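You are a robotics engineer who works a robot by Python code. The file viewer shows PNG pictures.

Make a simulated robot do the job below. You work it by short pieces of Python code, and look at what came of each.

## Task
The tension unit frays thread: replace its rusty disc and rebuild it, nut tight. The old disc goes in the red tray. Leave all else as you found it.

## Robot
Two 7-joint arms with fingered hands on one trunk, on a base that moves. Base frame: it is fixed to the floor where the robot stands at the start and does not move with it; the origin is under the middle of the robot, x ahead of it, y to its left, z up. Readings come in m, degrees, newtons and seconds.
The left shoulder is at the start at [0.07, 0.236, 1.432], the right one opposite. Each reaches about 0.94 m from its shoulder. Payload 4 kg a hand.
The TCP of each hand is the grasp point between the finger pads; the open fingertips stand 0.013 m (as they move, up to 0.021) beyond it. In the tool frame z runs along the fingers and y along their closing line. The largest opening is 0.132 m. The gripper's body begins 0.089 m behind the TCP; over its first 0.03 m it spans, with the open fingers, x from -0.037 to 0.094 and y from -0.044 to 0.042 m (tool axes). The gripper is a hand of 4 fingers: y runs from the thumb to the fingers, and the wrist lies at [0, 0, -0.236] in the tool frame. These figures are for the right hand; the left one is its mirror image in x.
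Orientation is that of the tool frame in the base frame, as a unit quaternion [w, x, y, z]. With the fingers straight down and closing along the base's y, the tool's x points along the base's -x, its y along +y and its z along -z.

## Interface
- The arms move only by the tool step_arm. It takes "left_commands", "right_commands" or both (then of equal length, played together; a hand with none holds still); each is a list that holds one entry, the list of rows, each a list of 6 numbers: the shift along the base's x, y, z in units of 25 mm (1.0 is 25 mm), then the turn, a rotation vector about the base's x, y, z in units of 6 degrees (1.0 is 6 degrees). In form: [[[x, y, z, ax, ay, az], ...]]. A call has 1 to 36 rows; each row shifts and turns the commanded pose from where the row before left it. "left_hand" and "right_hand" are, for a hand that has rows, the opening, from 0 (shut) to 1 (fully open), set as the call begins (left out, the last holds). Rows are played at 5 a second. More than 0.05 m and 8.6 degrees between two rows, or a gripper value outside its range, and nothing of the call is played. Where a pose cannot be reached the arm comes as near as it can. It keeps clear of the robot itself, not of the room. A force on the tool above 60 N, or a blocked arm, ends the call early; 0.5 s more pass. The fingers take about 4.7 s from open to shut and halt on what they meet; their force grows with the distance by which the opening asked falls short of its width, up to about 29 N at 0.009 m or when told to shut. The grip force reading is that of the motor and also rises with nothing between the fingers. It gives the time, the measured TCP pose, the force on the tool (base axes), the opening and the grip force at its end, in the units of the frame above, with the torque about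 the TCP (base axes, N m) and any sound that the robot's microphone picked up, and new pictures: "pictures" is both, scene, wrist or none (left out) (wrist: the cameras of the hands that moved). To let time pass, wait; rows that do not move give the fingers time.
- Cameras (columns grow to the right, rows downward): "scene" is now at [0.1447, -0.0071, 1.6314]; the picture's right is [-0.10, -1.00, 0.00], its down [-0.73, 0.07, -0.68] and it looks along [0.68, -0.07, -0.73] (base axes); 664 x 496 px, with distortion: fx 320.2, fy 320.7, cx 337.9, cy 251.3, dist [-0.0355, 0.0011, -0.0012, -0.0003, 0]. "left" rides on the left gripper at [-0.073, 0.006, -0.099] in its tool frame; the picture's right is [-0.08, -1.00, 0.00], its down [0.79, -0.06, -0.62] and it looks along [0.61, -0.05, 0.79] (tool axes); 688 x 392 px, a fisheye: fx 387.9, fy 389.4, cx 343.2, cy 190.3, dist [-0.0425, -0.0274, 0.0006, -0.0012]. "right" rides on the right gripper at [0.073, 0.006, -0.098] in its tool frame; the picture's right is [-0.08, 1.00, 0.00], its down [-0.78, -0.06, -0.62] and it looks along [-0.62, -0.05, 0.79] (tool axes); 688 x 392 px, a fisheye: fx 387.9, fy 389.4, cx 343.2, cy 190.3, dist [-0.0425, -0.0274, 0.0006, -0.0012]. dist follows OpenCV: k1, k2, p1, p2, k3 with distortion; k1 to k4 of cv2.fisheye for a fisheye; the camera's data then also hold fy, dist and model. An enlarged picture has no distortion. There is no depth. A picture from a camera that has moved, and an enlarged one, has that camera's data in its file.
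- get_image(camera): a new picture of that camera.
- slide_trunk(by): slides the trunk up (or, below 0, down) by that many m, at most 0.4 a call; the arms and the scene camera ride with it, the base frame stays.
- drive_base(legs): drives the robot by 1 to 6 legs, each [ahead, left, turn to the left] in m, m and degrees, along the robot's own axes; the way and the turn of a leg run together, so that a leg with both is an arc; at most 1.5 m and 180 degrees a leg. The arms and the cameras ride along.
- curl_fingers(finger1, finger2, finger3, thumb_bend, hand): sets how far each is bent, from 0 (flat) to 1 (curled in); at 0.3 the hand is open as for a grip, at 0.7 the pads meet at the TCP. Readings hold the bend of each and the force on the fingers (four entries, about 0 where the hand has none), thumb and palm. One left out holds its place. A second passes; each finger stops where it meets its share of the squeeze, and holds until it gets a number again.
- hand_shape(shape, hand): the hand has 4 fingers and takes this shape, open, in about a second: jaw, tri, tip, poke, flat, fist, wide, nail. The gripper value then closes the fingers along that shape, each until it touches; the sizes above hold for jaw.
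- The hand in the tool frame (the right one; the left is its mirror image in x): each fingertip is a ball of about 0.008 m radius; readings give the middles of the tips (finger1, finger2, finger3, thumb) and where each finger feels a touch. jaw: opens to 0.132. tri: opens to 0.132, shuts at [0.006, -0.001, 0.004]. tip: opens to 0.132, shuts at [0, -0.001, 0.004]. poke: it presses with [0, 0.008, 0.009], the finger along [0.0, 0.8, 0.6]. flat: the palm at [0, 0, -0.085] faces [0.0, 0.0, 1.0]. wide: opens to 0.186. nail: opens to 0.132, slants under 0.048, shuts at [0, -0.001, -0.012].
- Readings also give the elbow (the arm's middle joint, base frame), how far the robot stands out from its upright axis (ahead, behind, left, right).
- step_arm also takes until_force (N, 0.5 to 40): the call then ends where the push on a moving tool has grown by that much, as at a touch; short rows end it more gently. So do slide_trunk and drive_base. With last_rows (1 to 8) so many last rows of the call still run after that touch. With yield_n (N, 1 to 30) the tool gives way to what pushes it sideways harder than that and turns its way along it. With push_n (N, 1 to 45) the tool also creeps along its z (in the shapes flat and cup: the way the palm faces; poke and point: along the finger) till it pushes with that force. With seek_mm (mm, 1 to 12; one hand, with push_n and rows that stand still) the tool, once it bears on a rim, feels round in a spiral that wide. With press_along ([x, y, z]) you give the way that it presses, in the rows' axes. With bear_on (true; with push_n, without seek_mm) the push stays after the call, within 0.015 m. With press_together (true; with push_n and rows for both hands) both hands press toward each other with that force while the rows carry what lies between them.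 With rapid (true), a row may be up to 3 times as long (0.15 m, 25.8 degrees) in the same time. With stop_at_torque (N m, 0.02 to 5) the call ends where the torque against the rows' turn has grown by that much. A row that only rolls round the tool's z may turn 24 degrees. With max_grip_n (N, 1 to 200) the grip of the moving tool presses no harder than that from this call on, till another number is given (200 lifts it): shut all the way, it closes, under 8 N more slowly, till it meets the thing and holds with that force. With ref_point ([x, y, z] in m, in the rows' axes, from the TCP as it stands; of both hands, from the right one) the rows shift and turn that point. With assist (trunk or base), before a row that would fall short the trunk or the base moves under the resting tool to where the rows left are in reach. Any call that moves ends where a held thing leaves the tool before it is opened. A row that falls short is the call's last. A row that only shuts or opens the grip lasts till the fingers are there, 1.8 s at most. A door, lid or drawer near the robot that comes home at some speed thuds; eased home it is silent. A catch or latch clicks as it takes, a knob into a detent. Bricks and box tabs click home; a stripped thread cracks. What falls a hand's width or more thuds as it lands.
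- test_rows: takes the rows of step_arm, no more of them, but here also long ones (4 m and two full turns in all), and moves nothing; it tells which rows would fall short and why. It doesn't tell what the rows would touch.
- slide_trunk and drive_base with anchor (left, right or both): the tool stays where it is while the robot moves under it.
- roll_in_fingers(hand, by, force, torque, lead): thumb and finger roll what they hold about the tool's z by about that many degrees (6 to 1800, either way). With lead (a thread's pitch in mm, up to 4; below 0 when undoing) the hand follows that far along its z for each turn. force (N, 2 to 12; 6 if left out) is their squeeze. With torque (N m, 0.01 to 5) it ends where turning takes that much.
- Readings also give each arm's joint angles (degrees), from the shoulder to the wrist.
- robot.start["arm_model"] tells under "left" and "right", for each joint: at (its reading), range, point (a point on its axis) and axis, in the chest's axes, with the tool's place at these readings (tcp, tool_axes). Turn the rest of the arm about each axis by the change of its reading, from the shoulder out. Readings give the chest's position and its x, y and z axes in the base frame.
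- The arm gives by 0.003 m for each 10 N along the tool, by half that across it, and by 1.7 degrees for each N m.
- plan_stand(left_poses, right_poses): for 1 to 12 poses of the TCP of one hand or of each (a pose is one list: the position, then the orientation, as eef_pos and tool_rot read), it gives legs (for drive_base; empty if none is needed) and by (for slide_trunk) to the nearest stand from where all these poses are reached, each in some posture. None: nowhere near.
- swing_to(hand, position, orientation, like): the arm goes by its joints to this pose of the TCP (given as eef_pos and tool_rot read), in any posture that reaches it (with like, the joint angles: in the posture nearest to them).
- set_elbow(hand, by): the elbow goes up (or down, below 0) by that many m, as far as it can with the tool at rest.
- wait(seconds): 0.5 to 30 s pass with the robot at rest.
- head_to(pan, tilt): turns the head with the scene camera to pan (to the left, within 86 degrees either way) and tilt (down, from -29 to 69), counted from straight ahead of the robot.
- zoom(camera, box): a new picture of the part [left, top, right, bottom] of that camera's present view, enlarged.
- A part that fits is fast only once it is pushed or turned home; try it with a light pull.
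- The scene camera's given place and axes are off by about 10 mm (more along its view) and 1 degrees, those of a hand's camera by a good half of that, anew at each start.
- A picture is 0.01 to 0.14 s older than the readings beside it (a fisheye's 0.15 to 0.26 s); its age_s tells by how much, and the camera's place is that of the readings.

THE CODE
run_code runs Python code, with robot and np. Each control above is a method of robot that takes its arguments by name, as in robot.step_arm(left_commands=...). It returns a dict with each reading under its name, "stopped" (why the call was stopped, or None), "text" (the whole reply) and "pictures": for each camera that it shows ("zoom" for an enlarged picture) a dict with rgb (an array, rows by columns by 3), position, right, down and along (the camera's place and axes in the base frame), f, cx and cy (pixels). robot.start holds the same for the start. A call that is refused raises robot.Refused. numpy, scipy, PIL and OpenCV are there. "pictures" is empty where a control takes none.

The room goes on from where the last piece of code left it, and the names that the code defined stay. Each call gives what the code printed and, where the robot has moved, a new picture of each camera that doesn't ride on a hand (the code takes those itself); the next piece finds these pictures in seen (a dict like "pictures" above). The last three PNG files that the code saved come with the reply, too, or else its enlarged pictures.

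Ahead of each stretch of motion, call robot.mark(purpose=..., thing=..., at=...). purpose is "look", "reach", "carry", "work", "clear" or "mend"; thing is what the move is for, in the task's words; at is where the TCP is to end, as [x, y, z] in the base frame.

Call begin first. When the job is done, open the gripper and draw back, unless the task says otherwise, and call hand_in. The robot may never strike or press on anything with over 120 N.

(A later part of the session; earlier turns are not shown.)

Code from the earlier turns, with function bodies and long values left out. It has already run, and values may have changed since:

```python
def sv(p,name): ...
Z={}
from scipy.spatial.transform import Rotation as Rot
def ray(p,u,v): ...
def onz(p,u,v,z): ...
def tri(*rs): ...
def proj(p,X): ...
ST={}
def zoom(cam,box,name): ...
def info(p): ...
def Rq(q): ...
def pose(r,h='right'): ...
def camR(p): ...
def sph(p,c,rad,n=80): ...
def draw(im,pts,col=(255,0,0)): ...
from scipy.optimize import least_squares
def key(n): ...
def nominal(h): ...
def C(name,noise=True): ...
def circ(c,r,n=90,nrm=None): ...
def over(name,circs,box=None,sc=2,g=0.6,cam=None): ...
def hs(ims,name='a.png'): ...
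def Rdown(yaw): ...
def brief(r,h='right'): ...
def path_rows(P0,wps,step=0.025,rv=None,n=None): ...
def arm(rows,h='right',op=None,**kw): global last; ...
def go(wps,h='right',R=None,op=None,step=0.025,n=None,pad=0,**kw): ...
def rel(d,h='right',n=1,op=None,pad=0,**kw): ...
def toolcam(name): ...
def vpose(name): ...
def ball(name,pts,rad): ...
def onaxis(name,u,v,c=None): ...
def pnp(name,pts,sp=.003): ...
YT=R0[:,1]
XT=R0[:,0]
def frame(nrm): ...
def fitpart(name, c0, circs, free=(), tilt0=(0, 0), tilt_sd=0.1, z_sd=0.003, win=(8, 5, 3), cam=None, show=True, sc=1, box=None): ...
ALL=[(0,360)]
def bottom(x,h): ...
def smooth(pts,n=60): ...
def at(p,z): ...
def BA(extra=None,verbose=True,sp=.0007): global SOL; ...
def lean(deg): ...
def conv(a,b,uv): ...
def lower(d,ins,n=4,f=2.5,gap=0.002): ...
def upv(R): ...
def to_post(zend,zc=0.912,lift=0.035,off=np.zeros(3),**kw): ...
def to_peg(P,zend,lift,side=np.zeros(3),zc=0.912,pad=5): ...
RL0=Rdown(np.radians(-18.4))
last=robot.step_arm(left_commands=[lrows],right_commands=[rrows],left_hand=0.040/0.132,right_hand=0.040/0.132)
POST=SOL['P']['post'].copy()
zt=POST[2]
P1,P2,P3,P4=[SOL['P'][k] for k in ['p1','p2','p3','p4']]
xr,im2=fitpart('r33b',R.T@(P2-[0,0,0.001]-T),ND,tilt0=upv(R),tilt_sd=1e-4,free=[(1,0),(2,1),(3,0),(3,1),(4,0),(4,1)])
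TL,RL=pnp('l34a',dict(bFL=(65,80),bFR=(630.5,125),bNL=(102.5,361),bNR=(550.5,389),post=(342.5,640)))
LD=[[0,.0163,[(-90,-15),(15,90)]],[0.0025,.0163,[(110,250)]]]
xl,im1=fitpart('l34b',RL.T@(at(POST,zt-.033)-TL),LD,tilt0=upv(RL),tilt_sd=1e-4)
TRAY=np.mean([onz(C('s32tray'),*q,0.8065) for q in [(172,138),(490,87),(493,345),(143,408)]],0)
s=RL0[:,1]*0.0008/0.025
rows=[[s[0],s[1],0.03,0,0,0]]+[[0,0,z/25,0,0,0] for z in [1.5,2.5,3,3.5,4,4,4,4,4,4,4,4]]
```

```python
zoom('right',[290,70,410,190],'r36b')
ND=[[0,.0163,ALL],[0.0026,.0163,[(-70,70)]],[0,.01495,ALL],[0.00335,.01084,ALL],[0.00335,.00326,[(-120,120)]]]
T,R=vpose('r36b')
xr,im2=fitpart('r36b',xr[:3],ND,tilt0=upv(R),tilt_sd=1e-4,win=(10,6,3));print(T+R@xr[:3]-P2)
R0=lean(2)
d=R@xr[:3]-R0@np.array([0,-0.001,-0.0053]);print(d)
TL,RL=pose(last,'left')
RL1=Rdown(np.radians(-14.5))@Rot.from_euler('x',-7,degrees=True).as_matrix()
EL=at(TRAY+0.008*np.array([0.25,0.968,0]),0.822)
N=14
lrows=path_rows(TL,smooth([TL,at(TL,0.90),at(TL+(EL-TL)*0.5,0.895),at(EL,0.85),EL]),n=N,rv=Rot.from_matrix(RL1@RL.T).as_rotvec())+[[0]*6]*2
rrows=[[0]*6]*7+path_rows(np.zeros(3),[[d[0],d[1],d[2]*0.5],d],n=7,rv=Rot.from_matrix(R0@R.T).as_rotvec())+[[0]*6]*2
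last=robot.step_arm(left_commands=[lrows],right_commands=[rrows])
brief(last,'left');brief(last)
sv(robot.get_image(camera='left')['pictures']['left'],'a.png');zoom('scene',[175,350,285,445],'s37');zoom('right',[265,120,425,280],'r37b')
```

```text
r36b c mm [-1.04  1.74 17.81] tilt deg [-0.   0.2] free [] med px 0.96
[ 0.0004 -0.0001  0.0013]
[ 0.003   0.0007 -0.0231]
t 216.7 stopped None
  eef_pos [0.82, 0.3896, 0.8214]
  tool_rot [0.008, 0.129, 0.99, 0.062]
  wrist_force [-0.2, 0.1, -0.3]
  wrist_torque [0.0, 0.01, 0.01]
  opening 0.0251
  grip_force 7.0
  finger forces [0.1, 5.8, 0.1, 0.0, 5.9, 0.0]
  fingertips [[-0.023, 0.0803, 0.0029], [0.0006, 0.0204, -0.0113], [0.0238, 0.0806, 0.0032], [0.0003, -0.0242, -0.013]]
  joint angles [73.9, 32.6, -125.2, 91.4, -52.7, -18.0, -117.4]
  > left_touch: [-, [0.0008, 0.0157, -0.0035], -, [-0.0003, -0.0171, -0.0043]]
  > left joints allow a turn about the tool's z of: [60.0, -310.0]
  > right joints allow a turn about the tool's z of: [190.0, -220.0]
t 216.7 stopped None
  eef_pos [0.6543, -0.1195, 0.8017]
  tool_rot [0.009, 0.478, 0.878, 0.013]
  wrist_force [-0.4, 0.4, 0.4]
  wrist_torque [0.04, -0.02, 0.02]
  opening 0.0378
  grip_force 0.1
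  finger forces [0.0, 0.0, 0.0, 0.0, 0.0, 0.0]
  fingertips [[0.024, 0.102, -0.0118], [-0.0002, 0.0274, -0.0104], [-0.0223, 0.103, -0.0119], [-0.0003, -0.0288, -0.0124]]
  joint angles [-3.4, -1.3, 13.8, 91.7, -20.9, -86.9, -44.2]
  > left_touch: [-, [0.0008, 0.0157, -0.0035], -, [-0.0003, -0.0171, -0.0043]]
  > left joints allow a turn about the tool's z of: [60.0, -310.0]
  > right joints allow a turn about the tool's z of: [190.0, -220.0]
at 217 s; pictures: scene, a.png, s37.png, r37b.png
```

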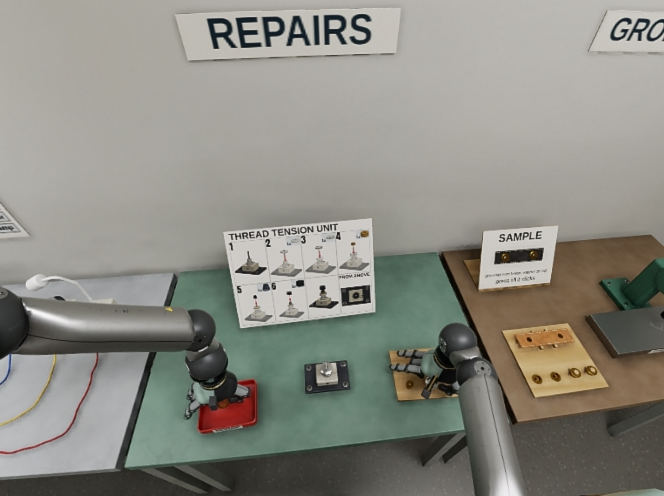

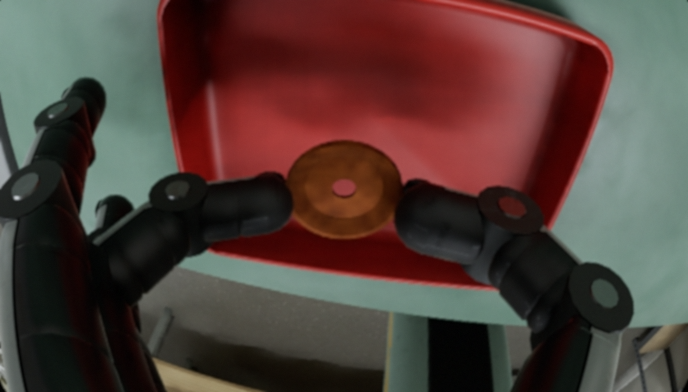

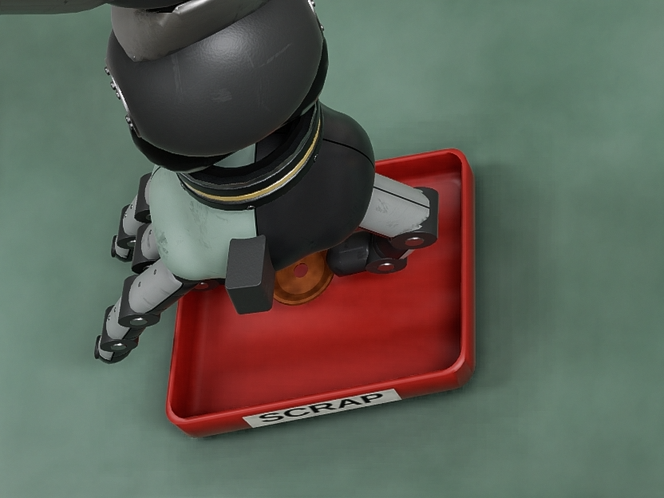

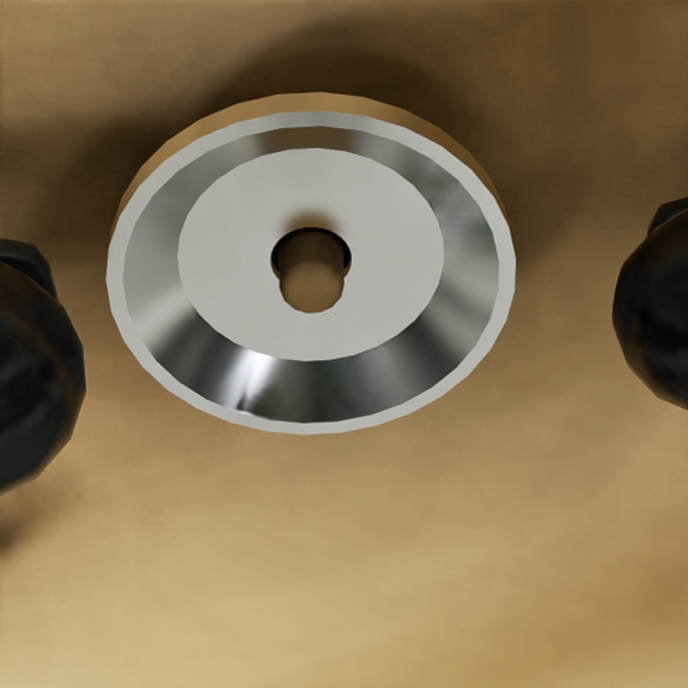

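```python
Z['l37']=robot.get_image(camera='left')['pictures']['left'];ST['l37']=last
TL,RL=vpose('l37');yv=np.array([0.25,0.968,0])
for q in [(160,60),(178,165),(595,135),(556,225)]: print((onz(C('l37'),*q,0.8065)-TL)@yv)
print([RL@np.array(f)@yv for f in last['left_fingertips']],[(RL@np.array(f))[2] for f in last['left_fingertips']])
p=toolcam('l37')
for q in [(177,189),(511,206)]:
    o,d=ray(p,*q);X=o+d*(-0.010-o[0])/d[0];print(X,RL@X@yv,(RL@X)[2])
o,d=ray(p,56,110);X=o+d*(-0.033-o[0])/d[0];print(X,RL@X@yv,(RL@X)[2])
```

```text
0.06211297610987556
0.0611367997434289
-0.08023236131322853
-0.08092376974834857
[np.float64(0.07983946956487056), np.float64(0.018850558219393774), np.float64(0.08053961604421273), np.float64(-0.025606785779507965)] [np.float64(0.0070112835312113675), np.float64(0.013727307502082616), np.float64(0.006754065905042989), np.float64(0.009920740255651055)]
[-0.01    0.0401 -0.019 ] 0.037401002439892604 0.023838008617964042
[-0.01   -0.0431 -0.0174] -0.044965929601691344 0.01198280370469507
[-0.033   0.0706 -0.0212] 0.06715582081054967 0.02971190071440933
at 217 s; pictures: none, as the robot has not moved
```

```python
d=0.003*yv+[0,0,0.7905-TL[2]]
brief(arm(path_rows(np.zeros(3),[[d[0],d[1],d[2]*0.4],d],n=8),h='left',until_force=3),'left')
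sv(robot.get_image(camera='left')['pictures']['left'],'a.png')
if last['left_eef_pos'][2]<0.797:
    robot.mark(purpose='clear',thing='rusty disc',at=[0.81,0.38,0.96])
    brief(arm([[0]*6]*2,h='left',op=0.042),'left')
sv(robot.get_image(camera='left')['pictures']['left'],'b.png');zoom('right',[265,120,425,280],'r38b')
T,R=vpose('r38b')
xr,im2=fitpart('r38b',onz(toolcam('r38b'),311,280,-0.005),ND,tilt0=upv(R),tilt_sd=1e-4,win=(14,8,5,3));print(T+R@xr[:3]-P2);hs([im2],'c.png')
```

```text
t 218.7 stopped None
  eef_pos [0.8191, 0.3924, 0.7916]
  tool_rot [0.008, 0.129, 0.99, 0.062]
  wrist_force [-1.0, 0.6, -0.1]
  wrist_torque [0.01, -0.03, 0.01]
  opening 0.0251
  grip_force 7.0
  finger forces [0.1, 5.8, 0.0, 0.1, 5.7, 0.1]
  fingertips [[-0.023, 0.0803, 0.0029], [0.0006, 0.0204, -0.0113], [0.0238, 0.0806, 0.0032], [0.0003, -0.0242, -0.013]]
  joint angles [70.5, 30.8, -125.9, 86.3, -49.5, -17.7, -119.8]
  > left_touch: [-, [0.001, 0.0143, -0.0032], -, [0.0006, -0.0186, -0.0043]]
  > left joints allow a turn about the tool's z of: [60.0, -360.0]
t 220.4 stopped None
  eef_pos [0.8191, 0.3925, 0.7918]
  tool_rot [0.008, 0.129, 0.99, 0.062]
  wrist_force [0.5, 0.6, -0.9]
  wrist_torque [0.02, 0.03, 0.0]
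  opening 0.0406
  grip_force 0.0
  finger forces [0.0, 0.1, 0.0, 0.0, 0.0, 0.1]
  fingertips [[-0.0236, 0.0987, -0.0091], [0.0005, 0.0294, -0.0097], [0.0231, 0.1021, -0.012], [-0.0005, -0.0307, -0.0129]]
  joint angles [70.5, 30.8, -125.9, 86.3, -49.5, -17.8, -119.8]
  > left joints allow a turn about the tool's z of: [60.0, -360.0]
r38b c mm [-0.7  -2.27 -3.48] tilt deg [ 0.3 -1.6] free [] med px 0.25
[ 0.0004 -0.0003  0.0005]
at 220 s; pictures: scene, b.png, r38b.png, c.png
```

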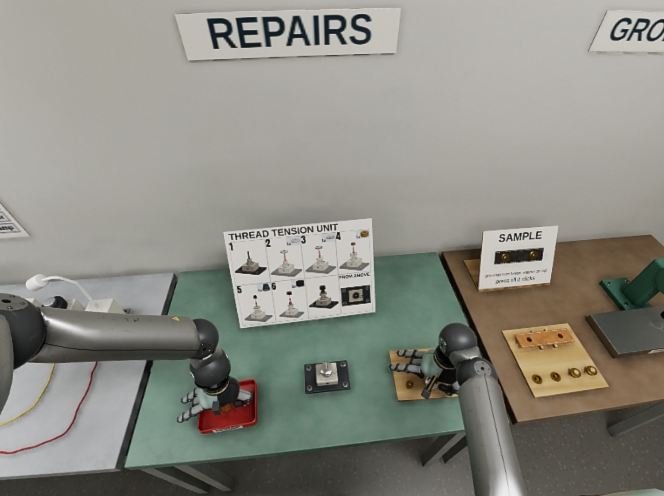

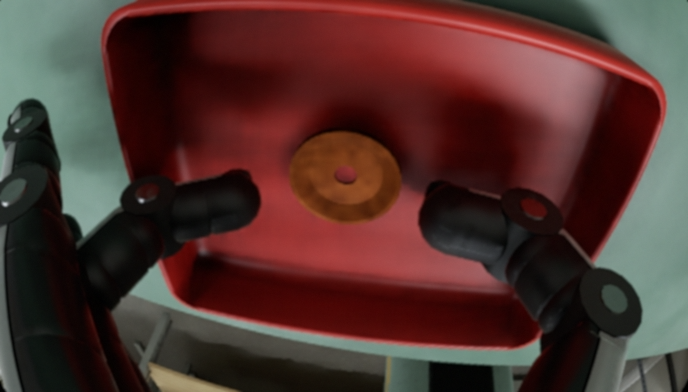

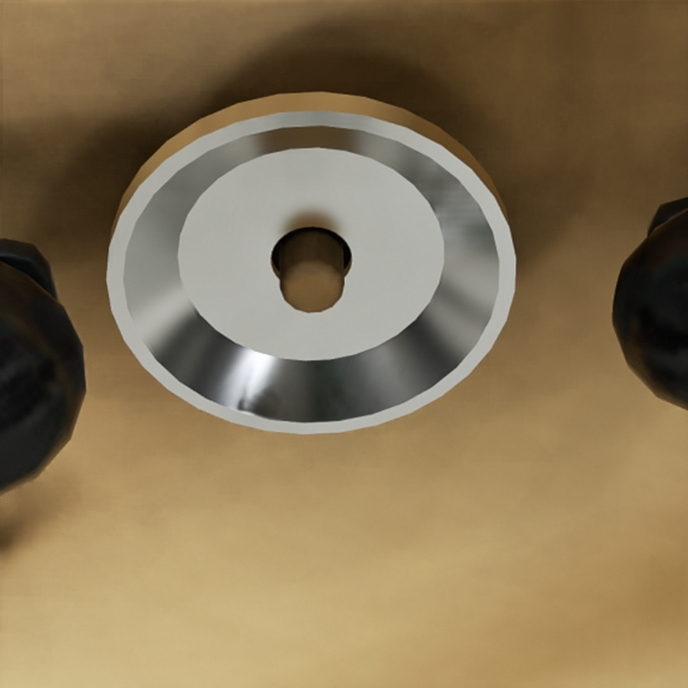

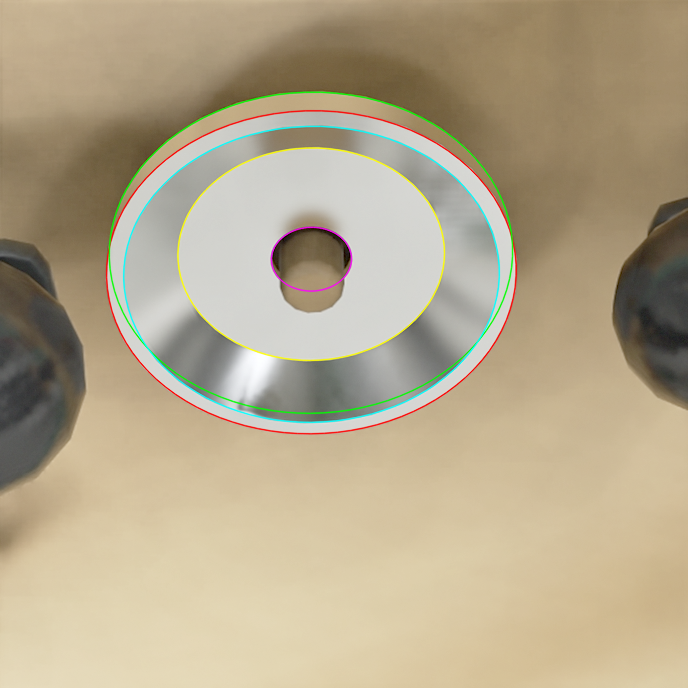

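```python
robot.mark(purpose='clear',thing='rusty disc (left hand)',at=[0.8086,0.3787,1.05])
TL,RL=pose(last,'left');EL=np.array([0.8086,0.3787,1.05])
lrows=[[0,0,0.4,0,0,0],[0,0,0.9,0,0,0]]+path_rows(TL+[0,0,0.0325],[EL],n=8,rv=Rot.from_matrix(RL0@RL.T).as_rotvec())+[[0]*6]*3
d=R@(xr[:3]-[0,-0.0012,-0.0052])
rrows=[[0]*6]*7+[list(d/3/0.025)+[0,0,0]]*3+[[0]*6]*3
last=robot.step_arm(left_commands=[lrows],right_commands=[rrows],right_hand=0.035/0.132);brief(last)
zoom('right',[265,120,425,280],'r39b');T,R=vpose('r39b')
xr,im2=fitpart('r39b',[0,-0.0012,-0.0052],ND,tilt0=upv(R),tilt_sd=1e-4,win=(10,8,5,3));print(T+R@xr[:3]-P2);hs([im2],'c.png')
```

```text
t 223.8 stopped None
  eef_pos [0.6534, -0.1208, 0.7977]
  tool_rot [0.008, 0.478, 0.878, 0.016]
  wrist_force [-0.1, -0.3, 0.3]
  wrist_torque [0.0, 0.01, 0.01]
  opening 0.0335
  grip_force 0.0
  finger forces [0.0, 0.1, 0.0, 0.0, 0.1, 0.0]
  fingertips [[0.023, 0.0984, -0.0081], [0.0005, 0.0247, -0.0112], [-0.0226, 0.1017, -0.0121], [-0.0004, -0.0272, -0.0125]]
  joint angles [-3.1, -1.5, 14.7, 90.7, -21.3, -86.2, -44.8]
  > left joints allow a turn about the tool's z of: [60.0, -280.0]
  > right joints allow a turn about the tool's z of: [190.0, -220.0]
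r39b c mm [-0.24 -0.56 -5.16] tilt deg [-0.2 -2. ] free [] med px 0.25
[-0.0001 -0.0009 -0.0003]
at 224 s; pictures: scene, r39b.png, c.png
```

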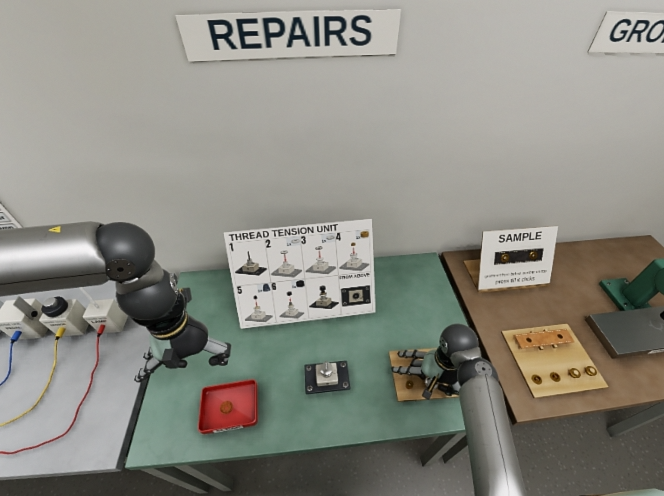

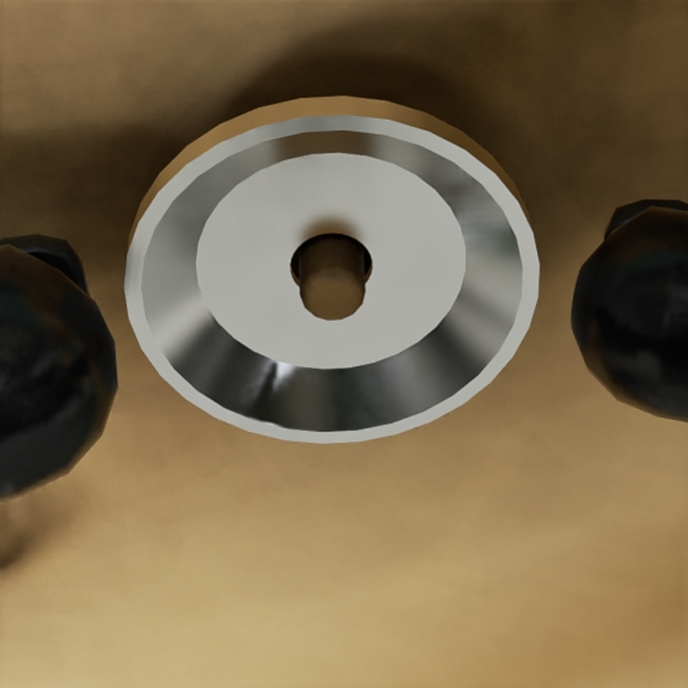

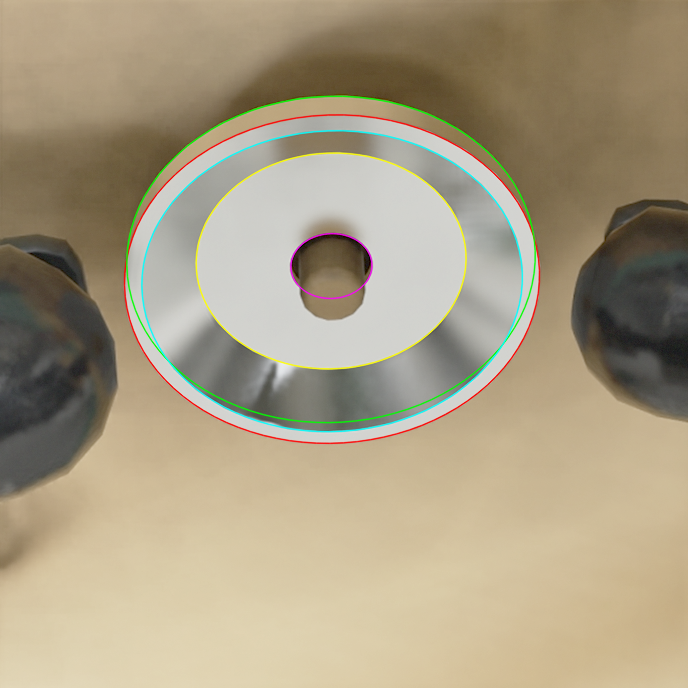

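```python
robot.mark(purpose='reach',thing='new disc',at=[P2[0],P2[1],0.799])
brief(arm([[0]*6]*5,op=0.021,max_grip_n=7))
zoom('right',[265,120,425,280],'r40b');T,R=vpose('r40b')
xr,im2=fitpart('r40b',xr[:3],ND,tilt0=upv(R),win=(10,8,5,3));print(T+R@xr[:3]-P2);hs([im2],'c.png')
```

```text
t 225.9 stopped None
  eef_pos [0.6534, -0.121, 0.7978]
  tool_rot [0.008, 0.478, 0.878, 0.016]
  wrist_force [-0.5, -1.4, 1.1]
  wrist_torque [0.03, 0.0, 0.01]
  opening 0.0251
  grip_force 7.0
  finger forces [0.1, 5.4, 0.0, 0.1, 5.4, 0.0]
  fingertips [[0.0237, 0.0828, 0.0017], [0.0004, 0.0205, -0.0108], [-0.0227, 0.0779, 0.0031], [0.0008, -0.0238, -0.0114]]
  joint angles [-3.1, -1.5, 14.7, 90.7, -21.3, -86.2, -44.8]
  > right_touch: [-, [0.0026, 0.0147, -0.0041], -, [-0.0016, -0.0176, -0.0031]]
  > right joints allow a turn about the tool's z of: [190.0, -220.0]
r40b c mm [ 0.74 -0.82 -5.9 ] tilt deg [ 0.1 -1.1] free [] med px 0.25
[-0.0008 -0.0003  0.0006]
at 226 s; pictures: scene, r40b.png, c.png
```

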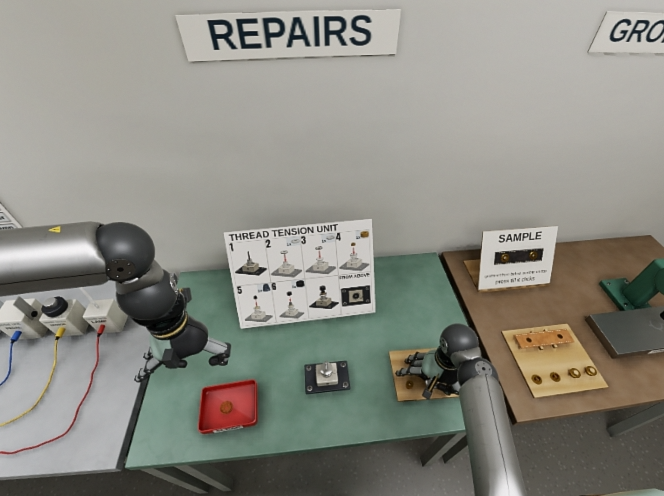

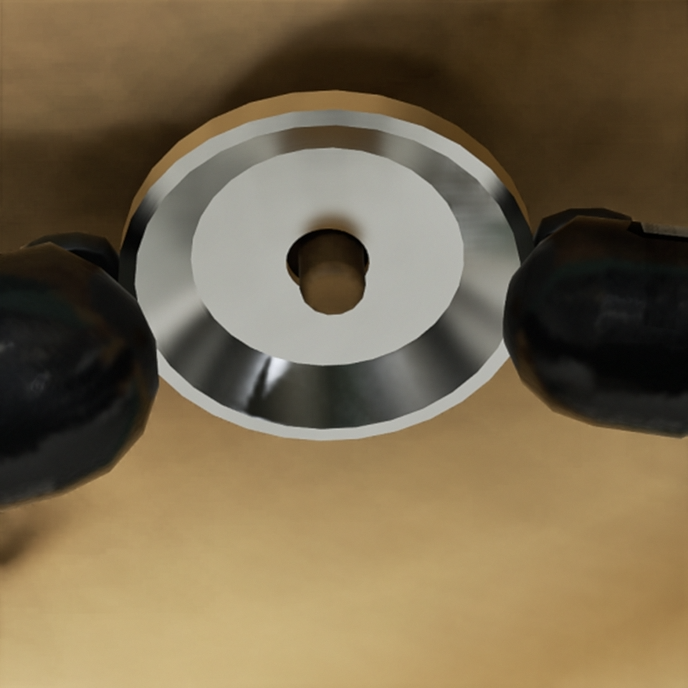

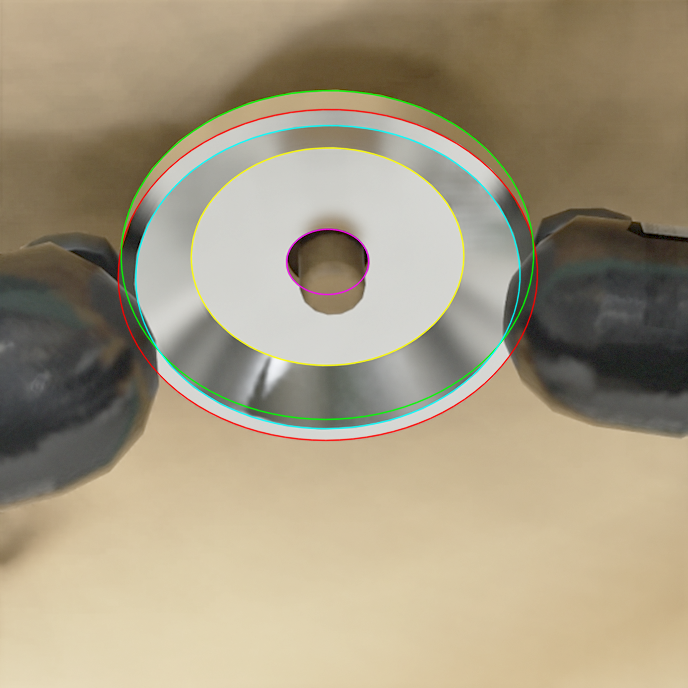

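```python
def carry_post(zend,zc=0.912,off=np.zeros(3)):
    T,R=pose(last);E=at(POST+off,zend)
    rows=[[0,0,z/25,0,0,0] for z in [1.5,3,4.5]];T=T+[0,0,0.009]
    rows+=path_rows(T,smooth([T,T+[0,0,0.03],at(T+(E-T)*0.3,zc),at(T+(E-T)*0.8,zc),at(E,zend+0.01),E]),step=0.03)+[[0]*6]*5
    return arm(rows)
robot.mark(purpose='carry',thing='new disc',at=[POST[0],POST[1],0.8445])
brief(carry_post(0.892,off=0.001*YT))
zoom('right',[220,15,460,255],'r41a');zoom('right',[265,120,425,280],'r41b');zoom('left',[540,0,688,60],'l41')
```

```text
t 230.4 stopped None
  eef_pos [0.792, 0.1265, 0.8934]
  tool_rot [0.008, 0.478, 0.878, 0.016]
  wrist_force [-0.2, 0.6, 0.4]
  wrist_torque [-0.01, 0.02, 0.01]
  opening 0.0251
  grip_force 6.7
  finger forces [0.0, 5.5, 0.1, 0.1, 5.4, 0.0]
  fingertips [[0.0226, 0.079, 0.0044], [0.0004, 0.0205, -0.0108], [-0.0227, 0.0779, 0.0031], [0.0008, -0.0238, -0.0114]]
  joint angles [10.6, -7.7, -22.3, 87.0, -14.3, -98.0, -13.9]
  > right_touch: [-, [0.0019, 0.015, -0.0044], -, [-0.0016, -0.0186, -0.003]]
  > right joints allow a turn about the tool's z of: [260.0, -10.0]
at 230 s; pictures: scene, r41a.png, r41b.png, l41.png
```

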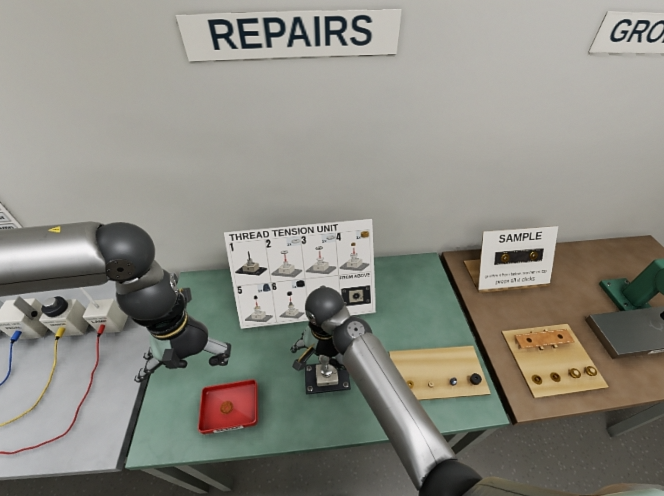

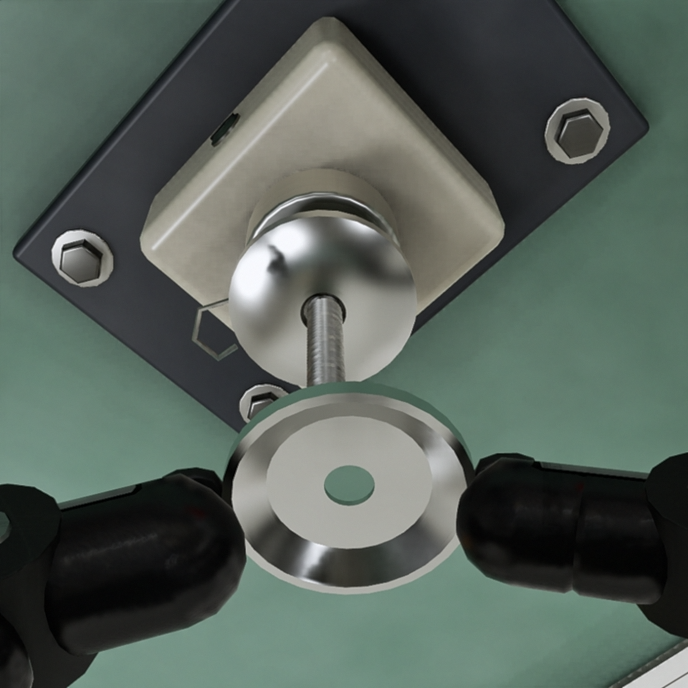

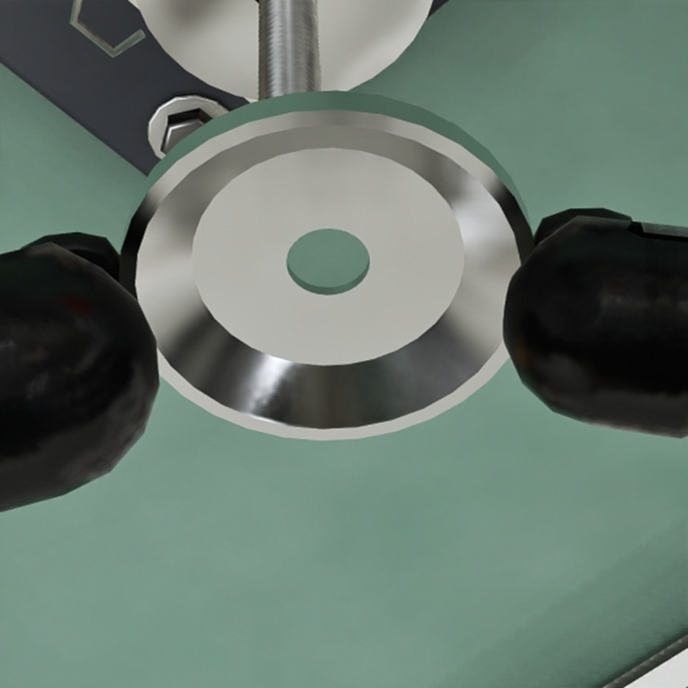

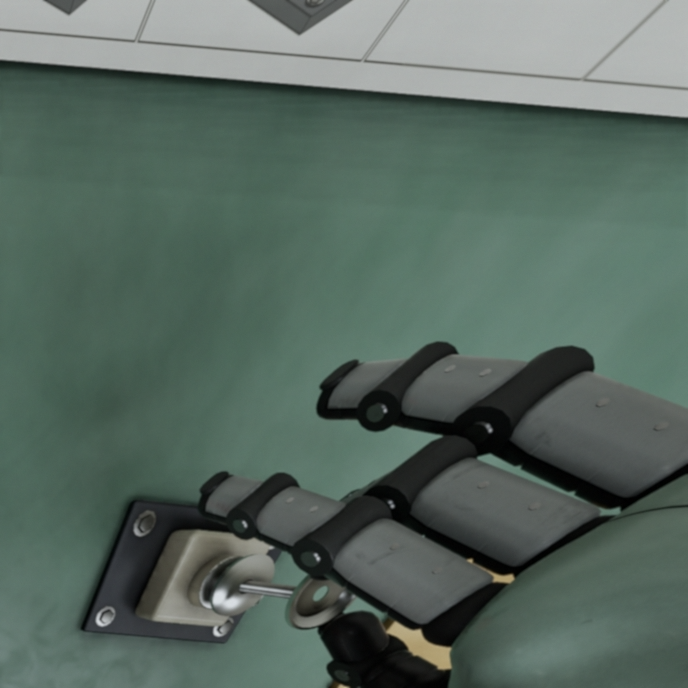

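```python
def pnp2(name,pts,axis=(),sp=.002):
    k=key(name)
    def f(x):
        SOL['N'][k]=x;p=C(name);ax=[]
        for n,u,v in axis:
            q=C(n);a,b=proj(q,POST),proj(q,POST-[0,0,.04]);t=(b-a)/np.linalg.norm(b-a);ax.append(2*(t[0]*(v-a[1])-t[1]*(u-a[0])))
        return np.r_[np.ravel([proj(p,SOL['P'][n])-uv for n,uv in pts.items()]),ax,x/np.array([sp]*3+[.002]*3)]
    s=least_squares(f,np.zeros(6),x_scale=.001);print('pnp',s.x,'res',f(s.x)[:-6].round(1))
    T,R=vpose(name);print('TCP',T);return T,R
T,R=pnp2('r41a',dict(bNR=(80,263.5),bFL=(581,135)),[('r41b',289,60)])
xr,im2=fitpart('r41b',xr[:3],ND,tilt0=upv(R),win=(8,5,3))
HB=bottom(xr,.0045);d=POST-(T+R@HB);print(d,R.T@d,np.degrees(upv(R)))
zoom('left',[585,0,650,35],'l41b')
hs([over('l41b',[(POST,.002),(T+R@xr[:3],.0163),(T+R@bottom(xr,.00335),.0033),(at(POST,zt-.0378),.0033)],sc=1.5)])
```

```text
pnp [-0.0003  0.      0.0006 -0.0009  0.0015  0.0003] res [-0.5  0.3 -0.5 -0.2 -0.2]
TCP [0.7926 0.1256 0.893 ]
r41b c mm [ 0.78 -0.78 -5.94] tilt deg [ 0.2 -1. ] free [] med px 0.34
[-0.0019 -0.0025 -0.0119] [-0.0011 -0.0033  0.0117] [-0.1119 -1.9903]
at 230 s; pictures: l41b.png, a.png
```

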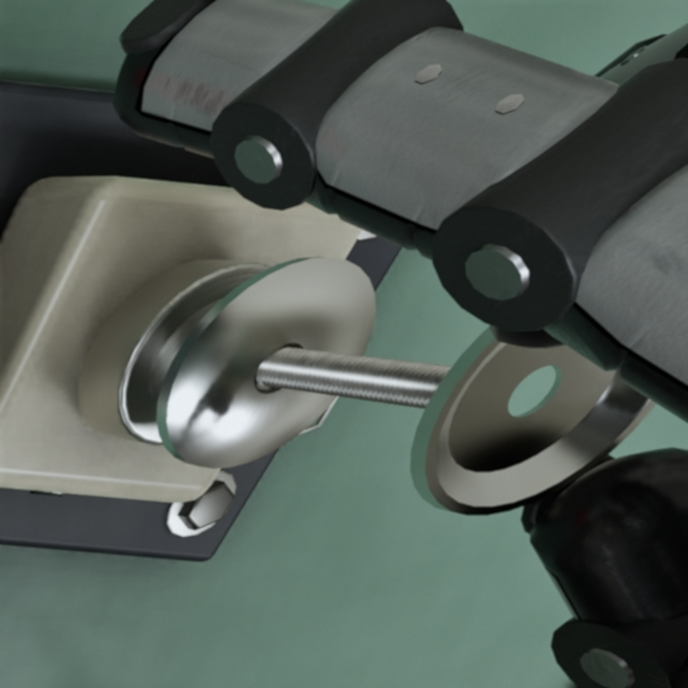

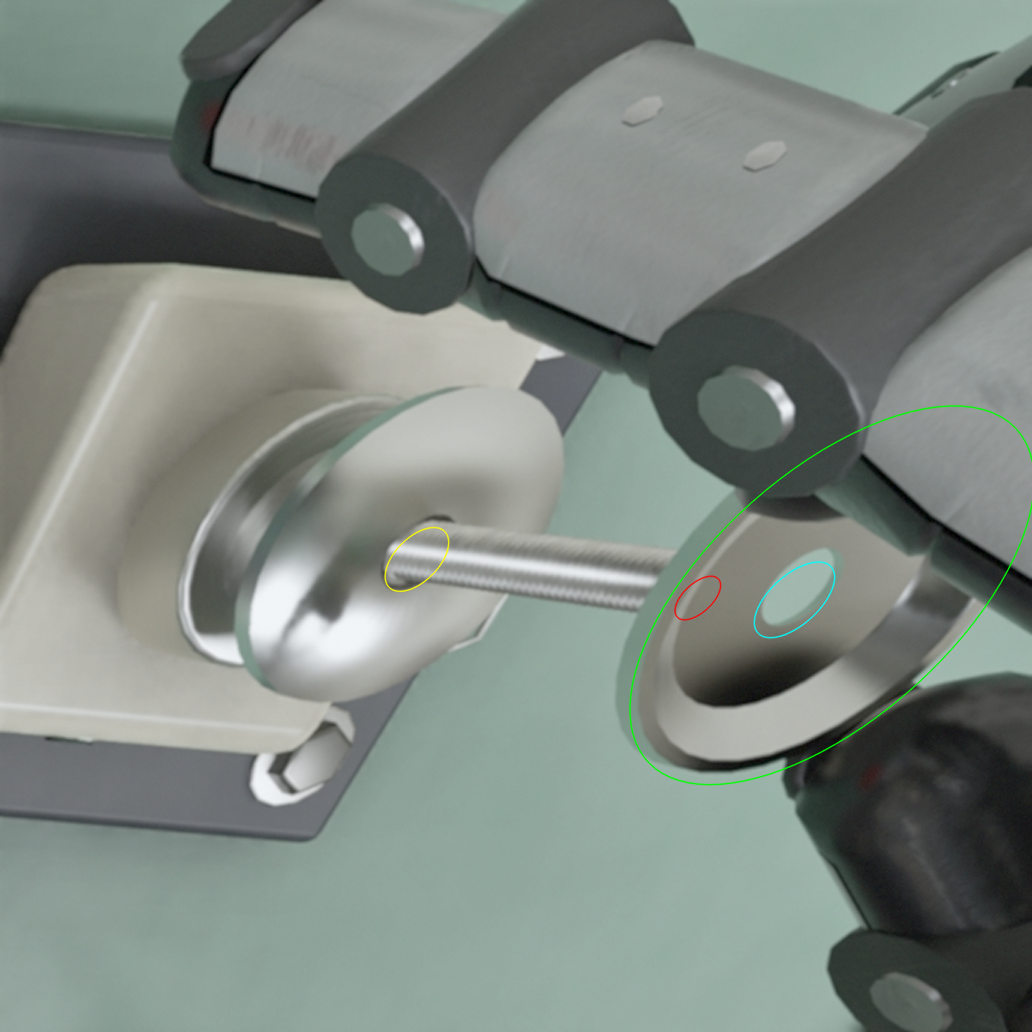

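```python
brief(arm(path_rows(np.zeros(3),[[d[0],d[1],d[2]*0.6],d+[0,0,0.0012]],n=4)+[[0]*6]*2))
zoom('right',[220,15,460,255],'r42a');zoom('right',[265,120,425,280],'r42b');zoom('left',[585,0,650,35],'l42b')
```

```text
t 231.7 stopped None
  eef_pos [0.7895, 0.1229, 0.8827]
  tool_rot [0.008, 0.478, 0.878, 0.016]
  wrist_force [-0.6, -0.6, 0.2]
  wrist_torque [0.0, 0.0, 0.02]
  opening 0.0251
  grip_force 7.1
  finger forces [0.1, 5.4, 0.1, 0.1, 5.4, 0.0]
  fingertips [[0.0226, 0.079, 0.0044], [0.0004, 0.0205, -0.0108], [-0.0227, 0.0779, 0.0031], [0.0008, -0.0238, -0.0114]]
  joint angles [10.2, -7.1, -22.3, 86.1, -14.3, -96.4, -13.9]
  > right_touch: [-, [0.0026, 0.0159, -0.0043], -, [-0.0021, -0.0186, -0.0026]]
  > right joints allow a turn about the tool's z of: [190.0, -30.0]
at 232 s; pictures: scene, r42a.png, r42b.png, l42b.png
```

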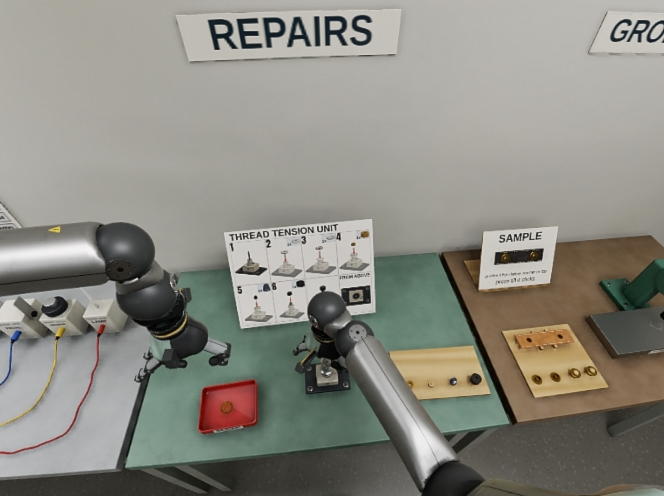

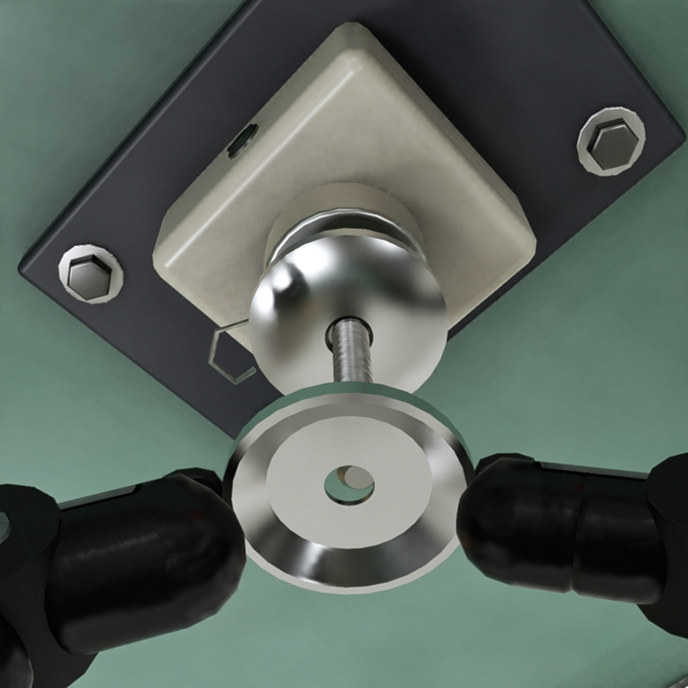

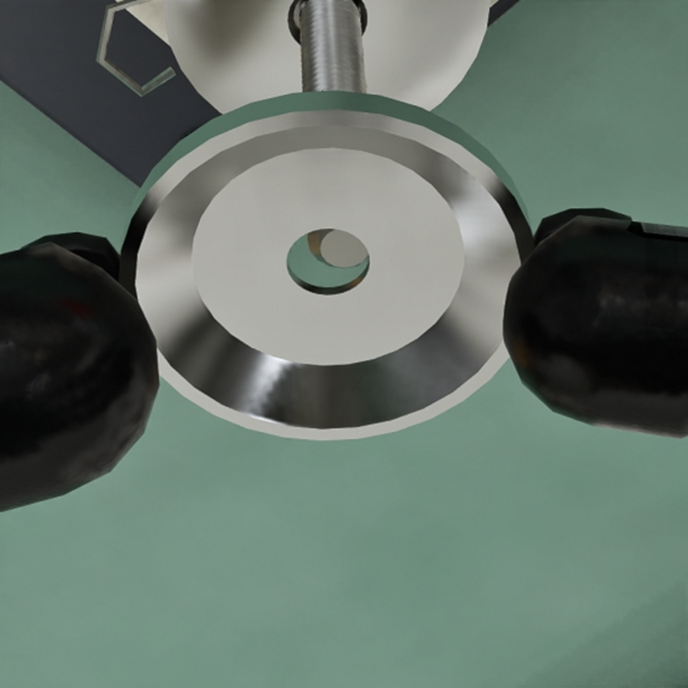

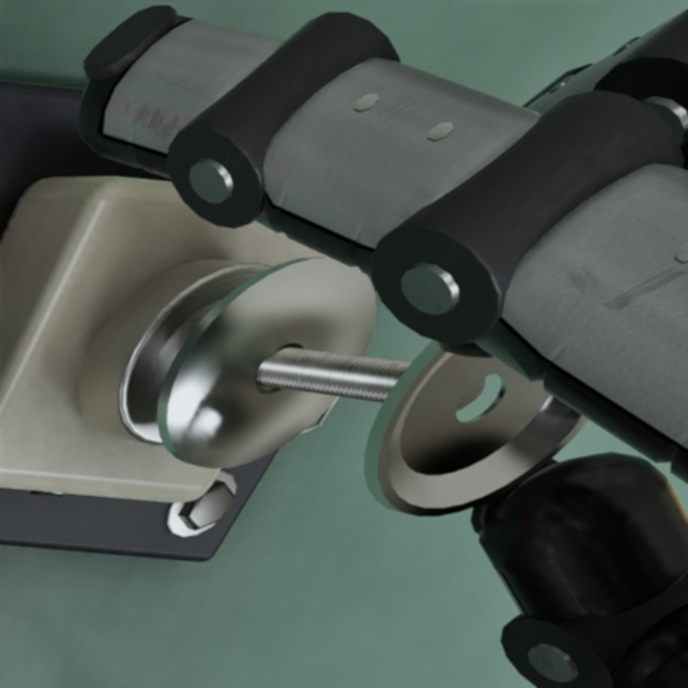

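```python
T,R=pnp2('r42a',dict(bNR=(89,278.5),bFL=(615,146.5),post=conv('r42b','r42a',(343.5,248))))
d=POST-(T+R@HB);print(d,R.T@d)
rel([d[0]*0.85,d[1]*0.85,0],pad=1)
zoom('right',[265,120,425,280],'r43b')
brief(rel([0,0,-0.008],n=6,until_force=2.5))
zoom('right',[265,120,425,280],'r44b');zoom('left',[585,0,650,35],'l44b')
```

```text
pnp [ 0.0002 -0.0013 -0.0011 -0.0015  0.0007  0.0012] res [-0.1  0.9 -0.3 -0.4  0.2 -0.3]
TCP [0.7894 0.1227 0.8821]
[ 0.0013  0.0005 -0.001 ] [-0.0003  0.0013  0.001 ]
t 233.7 stopped None
  eef_pos [0.7893, 0.1231, 0.8737]
  tool_rot [0.008, 0.478, 0.878, 0.015]
  wrist_force [0.5, 0.7, 0.0]
  wrist_torque [-0.03, 0.01, -0.01]
  opening 0.0251
  grip_force 7.0
  finger forces [0.1, 6.1, 0.0, 0.1, 5.4, 0.0]
  fingertips [[0.0226, 0.079, 0.0044], [0.0004, 0.0205, -0.0108], [-0.0227, 0.0779, 0.0031], [0.0008, -0.0238, -0.0114]]
  joint angles [10.3, -6.9, -22.5, 84.8, -14.2, -95.2, -13.8]
  > right_touch: [-, [0.003, 0.0147, -0.0024], -, [-0.0017, -0.017, -0.0033]]
  > right joints allow a turn about the tool's z of: [150.0, -50.0]
at 234 s; pictures: scene, r43b.png, r44b.png, l44b.png
```

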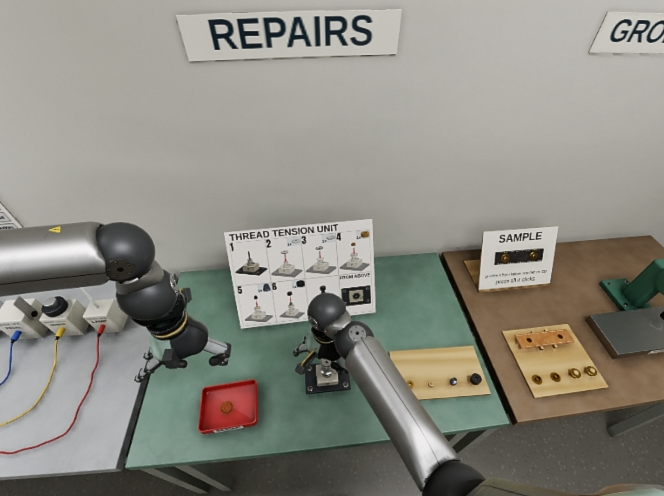

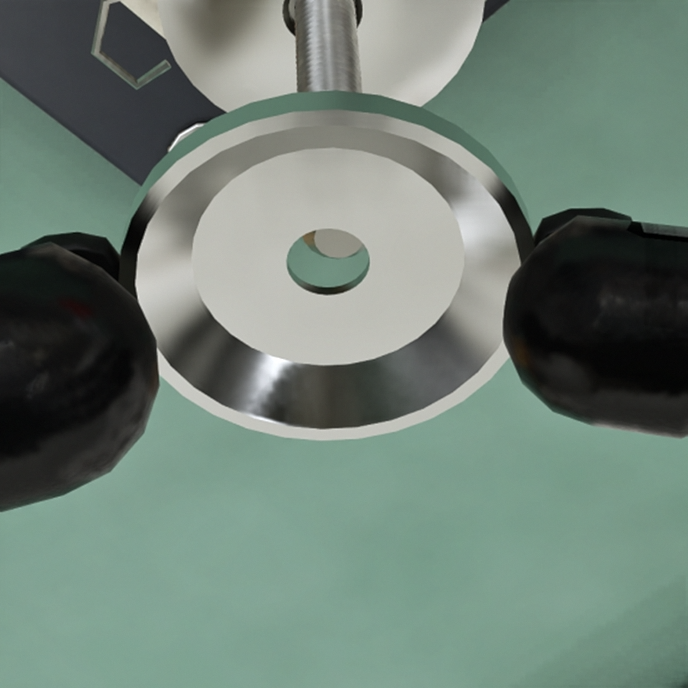

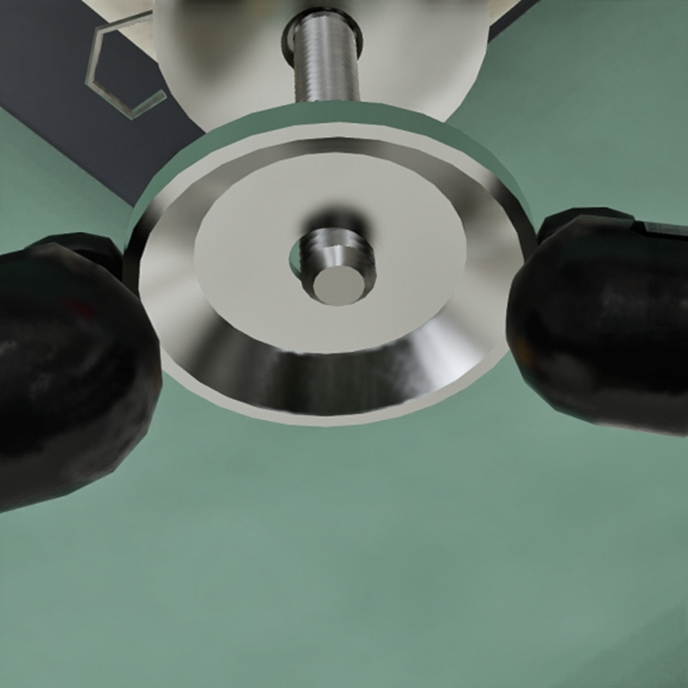

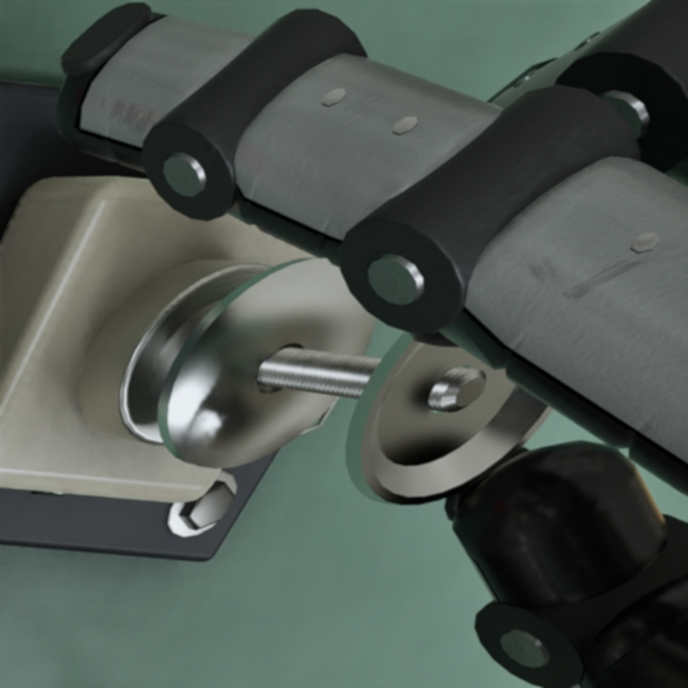

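```python
s=(0.0005*XT+0.0005*YT)/0.025
rows=[[s[0],s[1],-0.06,0,0,0]]+[[0,0,-z/25,0,0,0] for z in [3,4,4,4,4,3.5,2.5,1.8,1.2]]+[[0]*6]
brief(arm(rows,until_force=3))
zoom('right',[200,30,490,320],'r45a');zoom('right',[265,120,425,280],'r45b');zoom('left',[585,0,650,35],'l45b')
```

```text
t 236.1 stopped None
  eef_pos [0.7902, 0.1241, 0.8455]
  tool_rot [0.008, 0.478, 0.878, 0.015]
  wrist_force [-1.1, 0.4, 0.1]
  wrist_torque [0.03, 0.0, 0.0]
  opening 0.0251
  grip_force 6.9
  finger forces [0.0, 5.5, 0.0, 0.0, 5.4, 0.0]
  fingertips [[0.0226, 0.079, 0.0044], [0.0004, 0.0205, -0.0108], [-0.0227, 0.0779, 0.0031], [0.0008, -0.0238, -0.0114]]
  joint angles [10.9, -6.1, -23.6, 79.9, -13.7, -90.4, -13.2]
  > right_touch: [-, [0.0025, 0.0157, -0.003], -, [-0.0012, -0.0166, -0.0036]]
  > right joints allow a turn about the tool's z of: [80.0, -300.0]
at 236 s; pictures: scene, r45a.png, r45b.png, l45b.png
```

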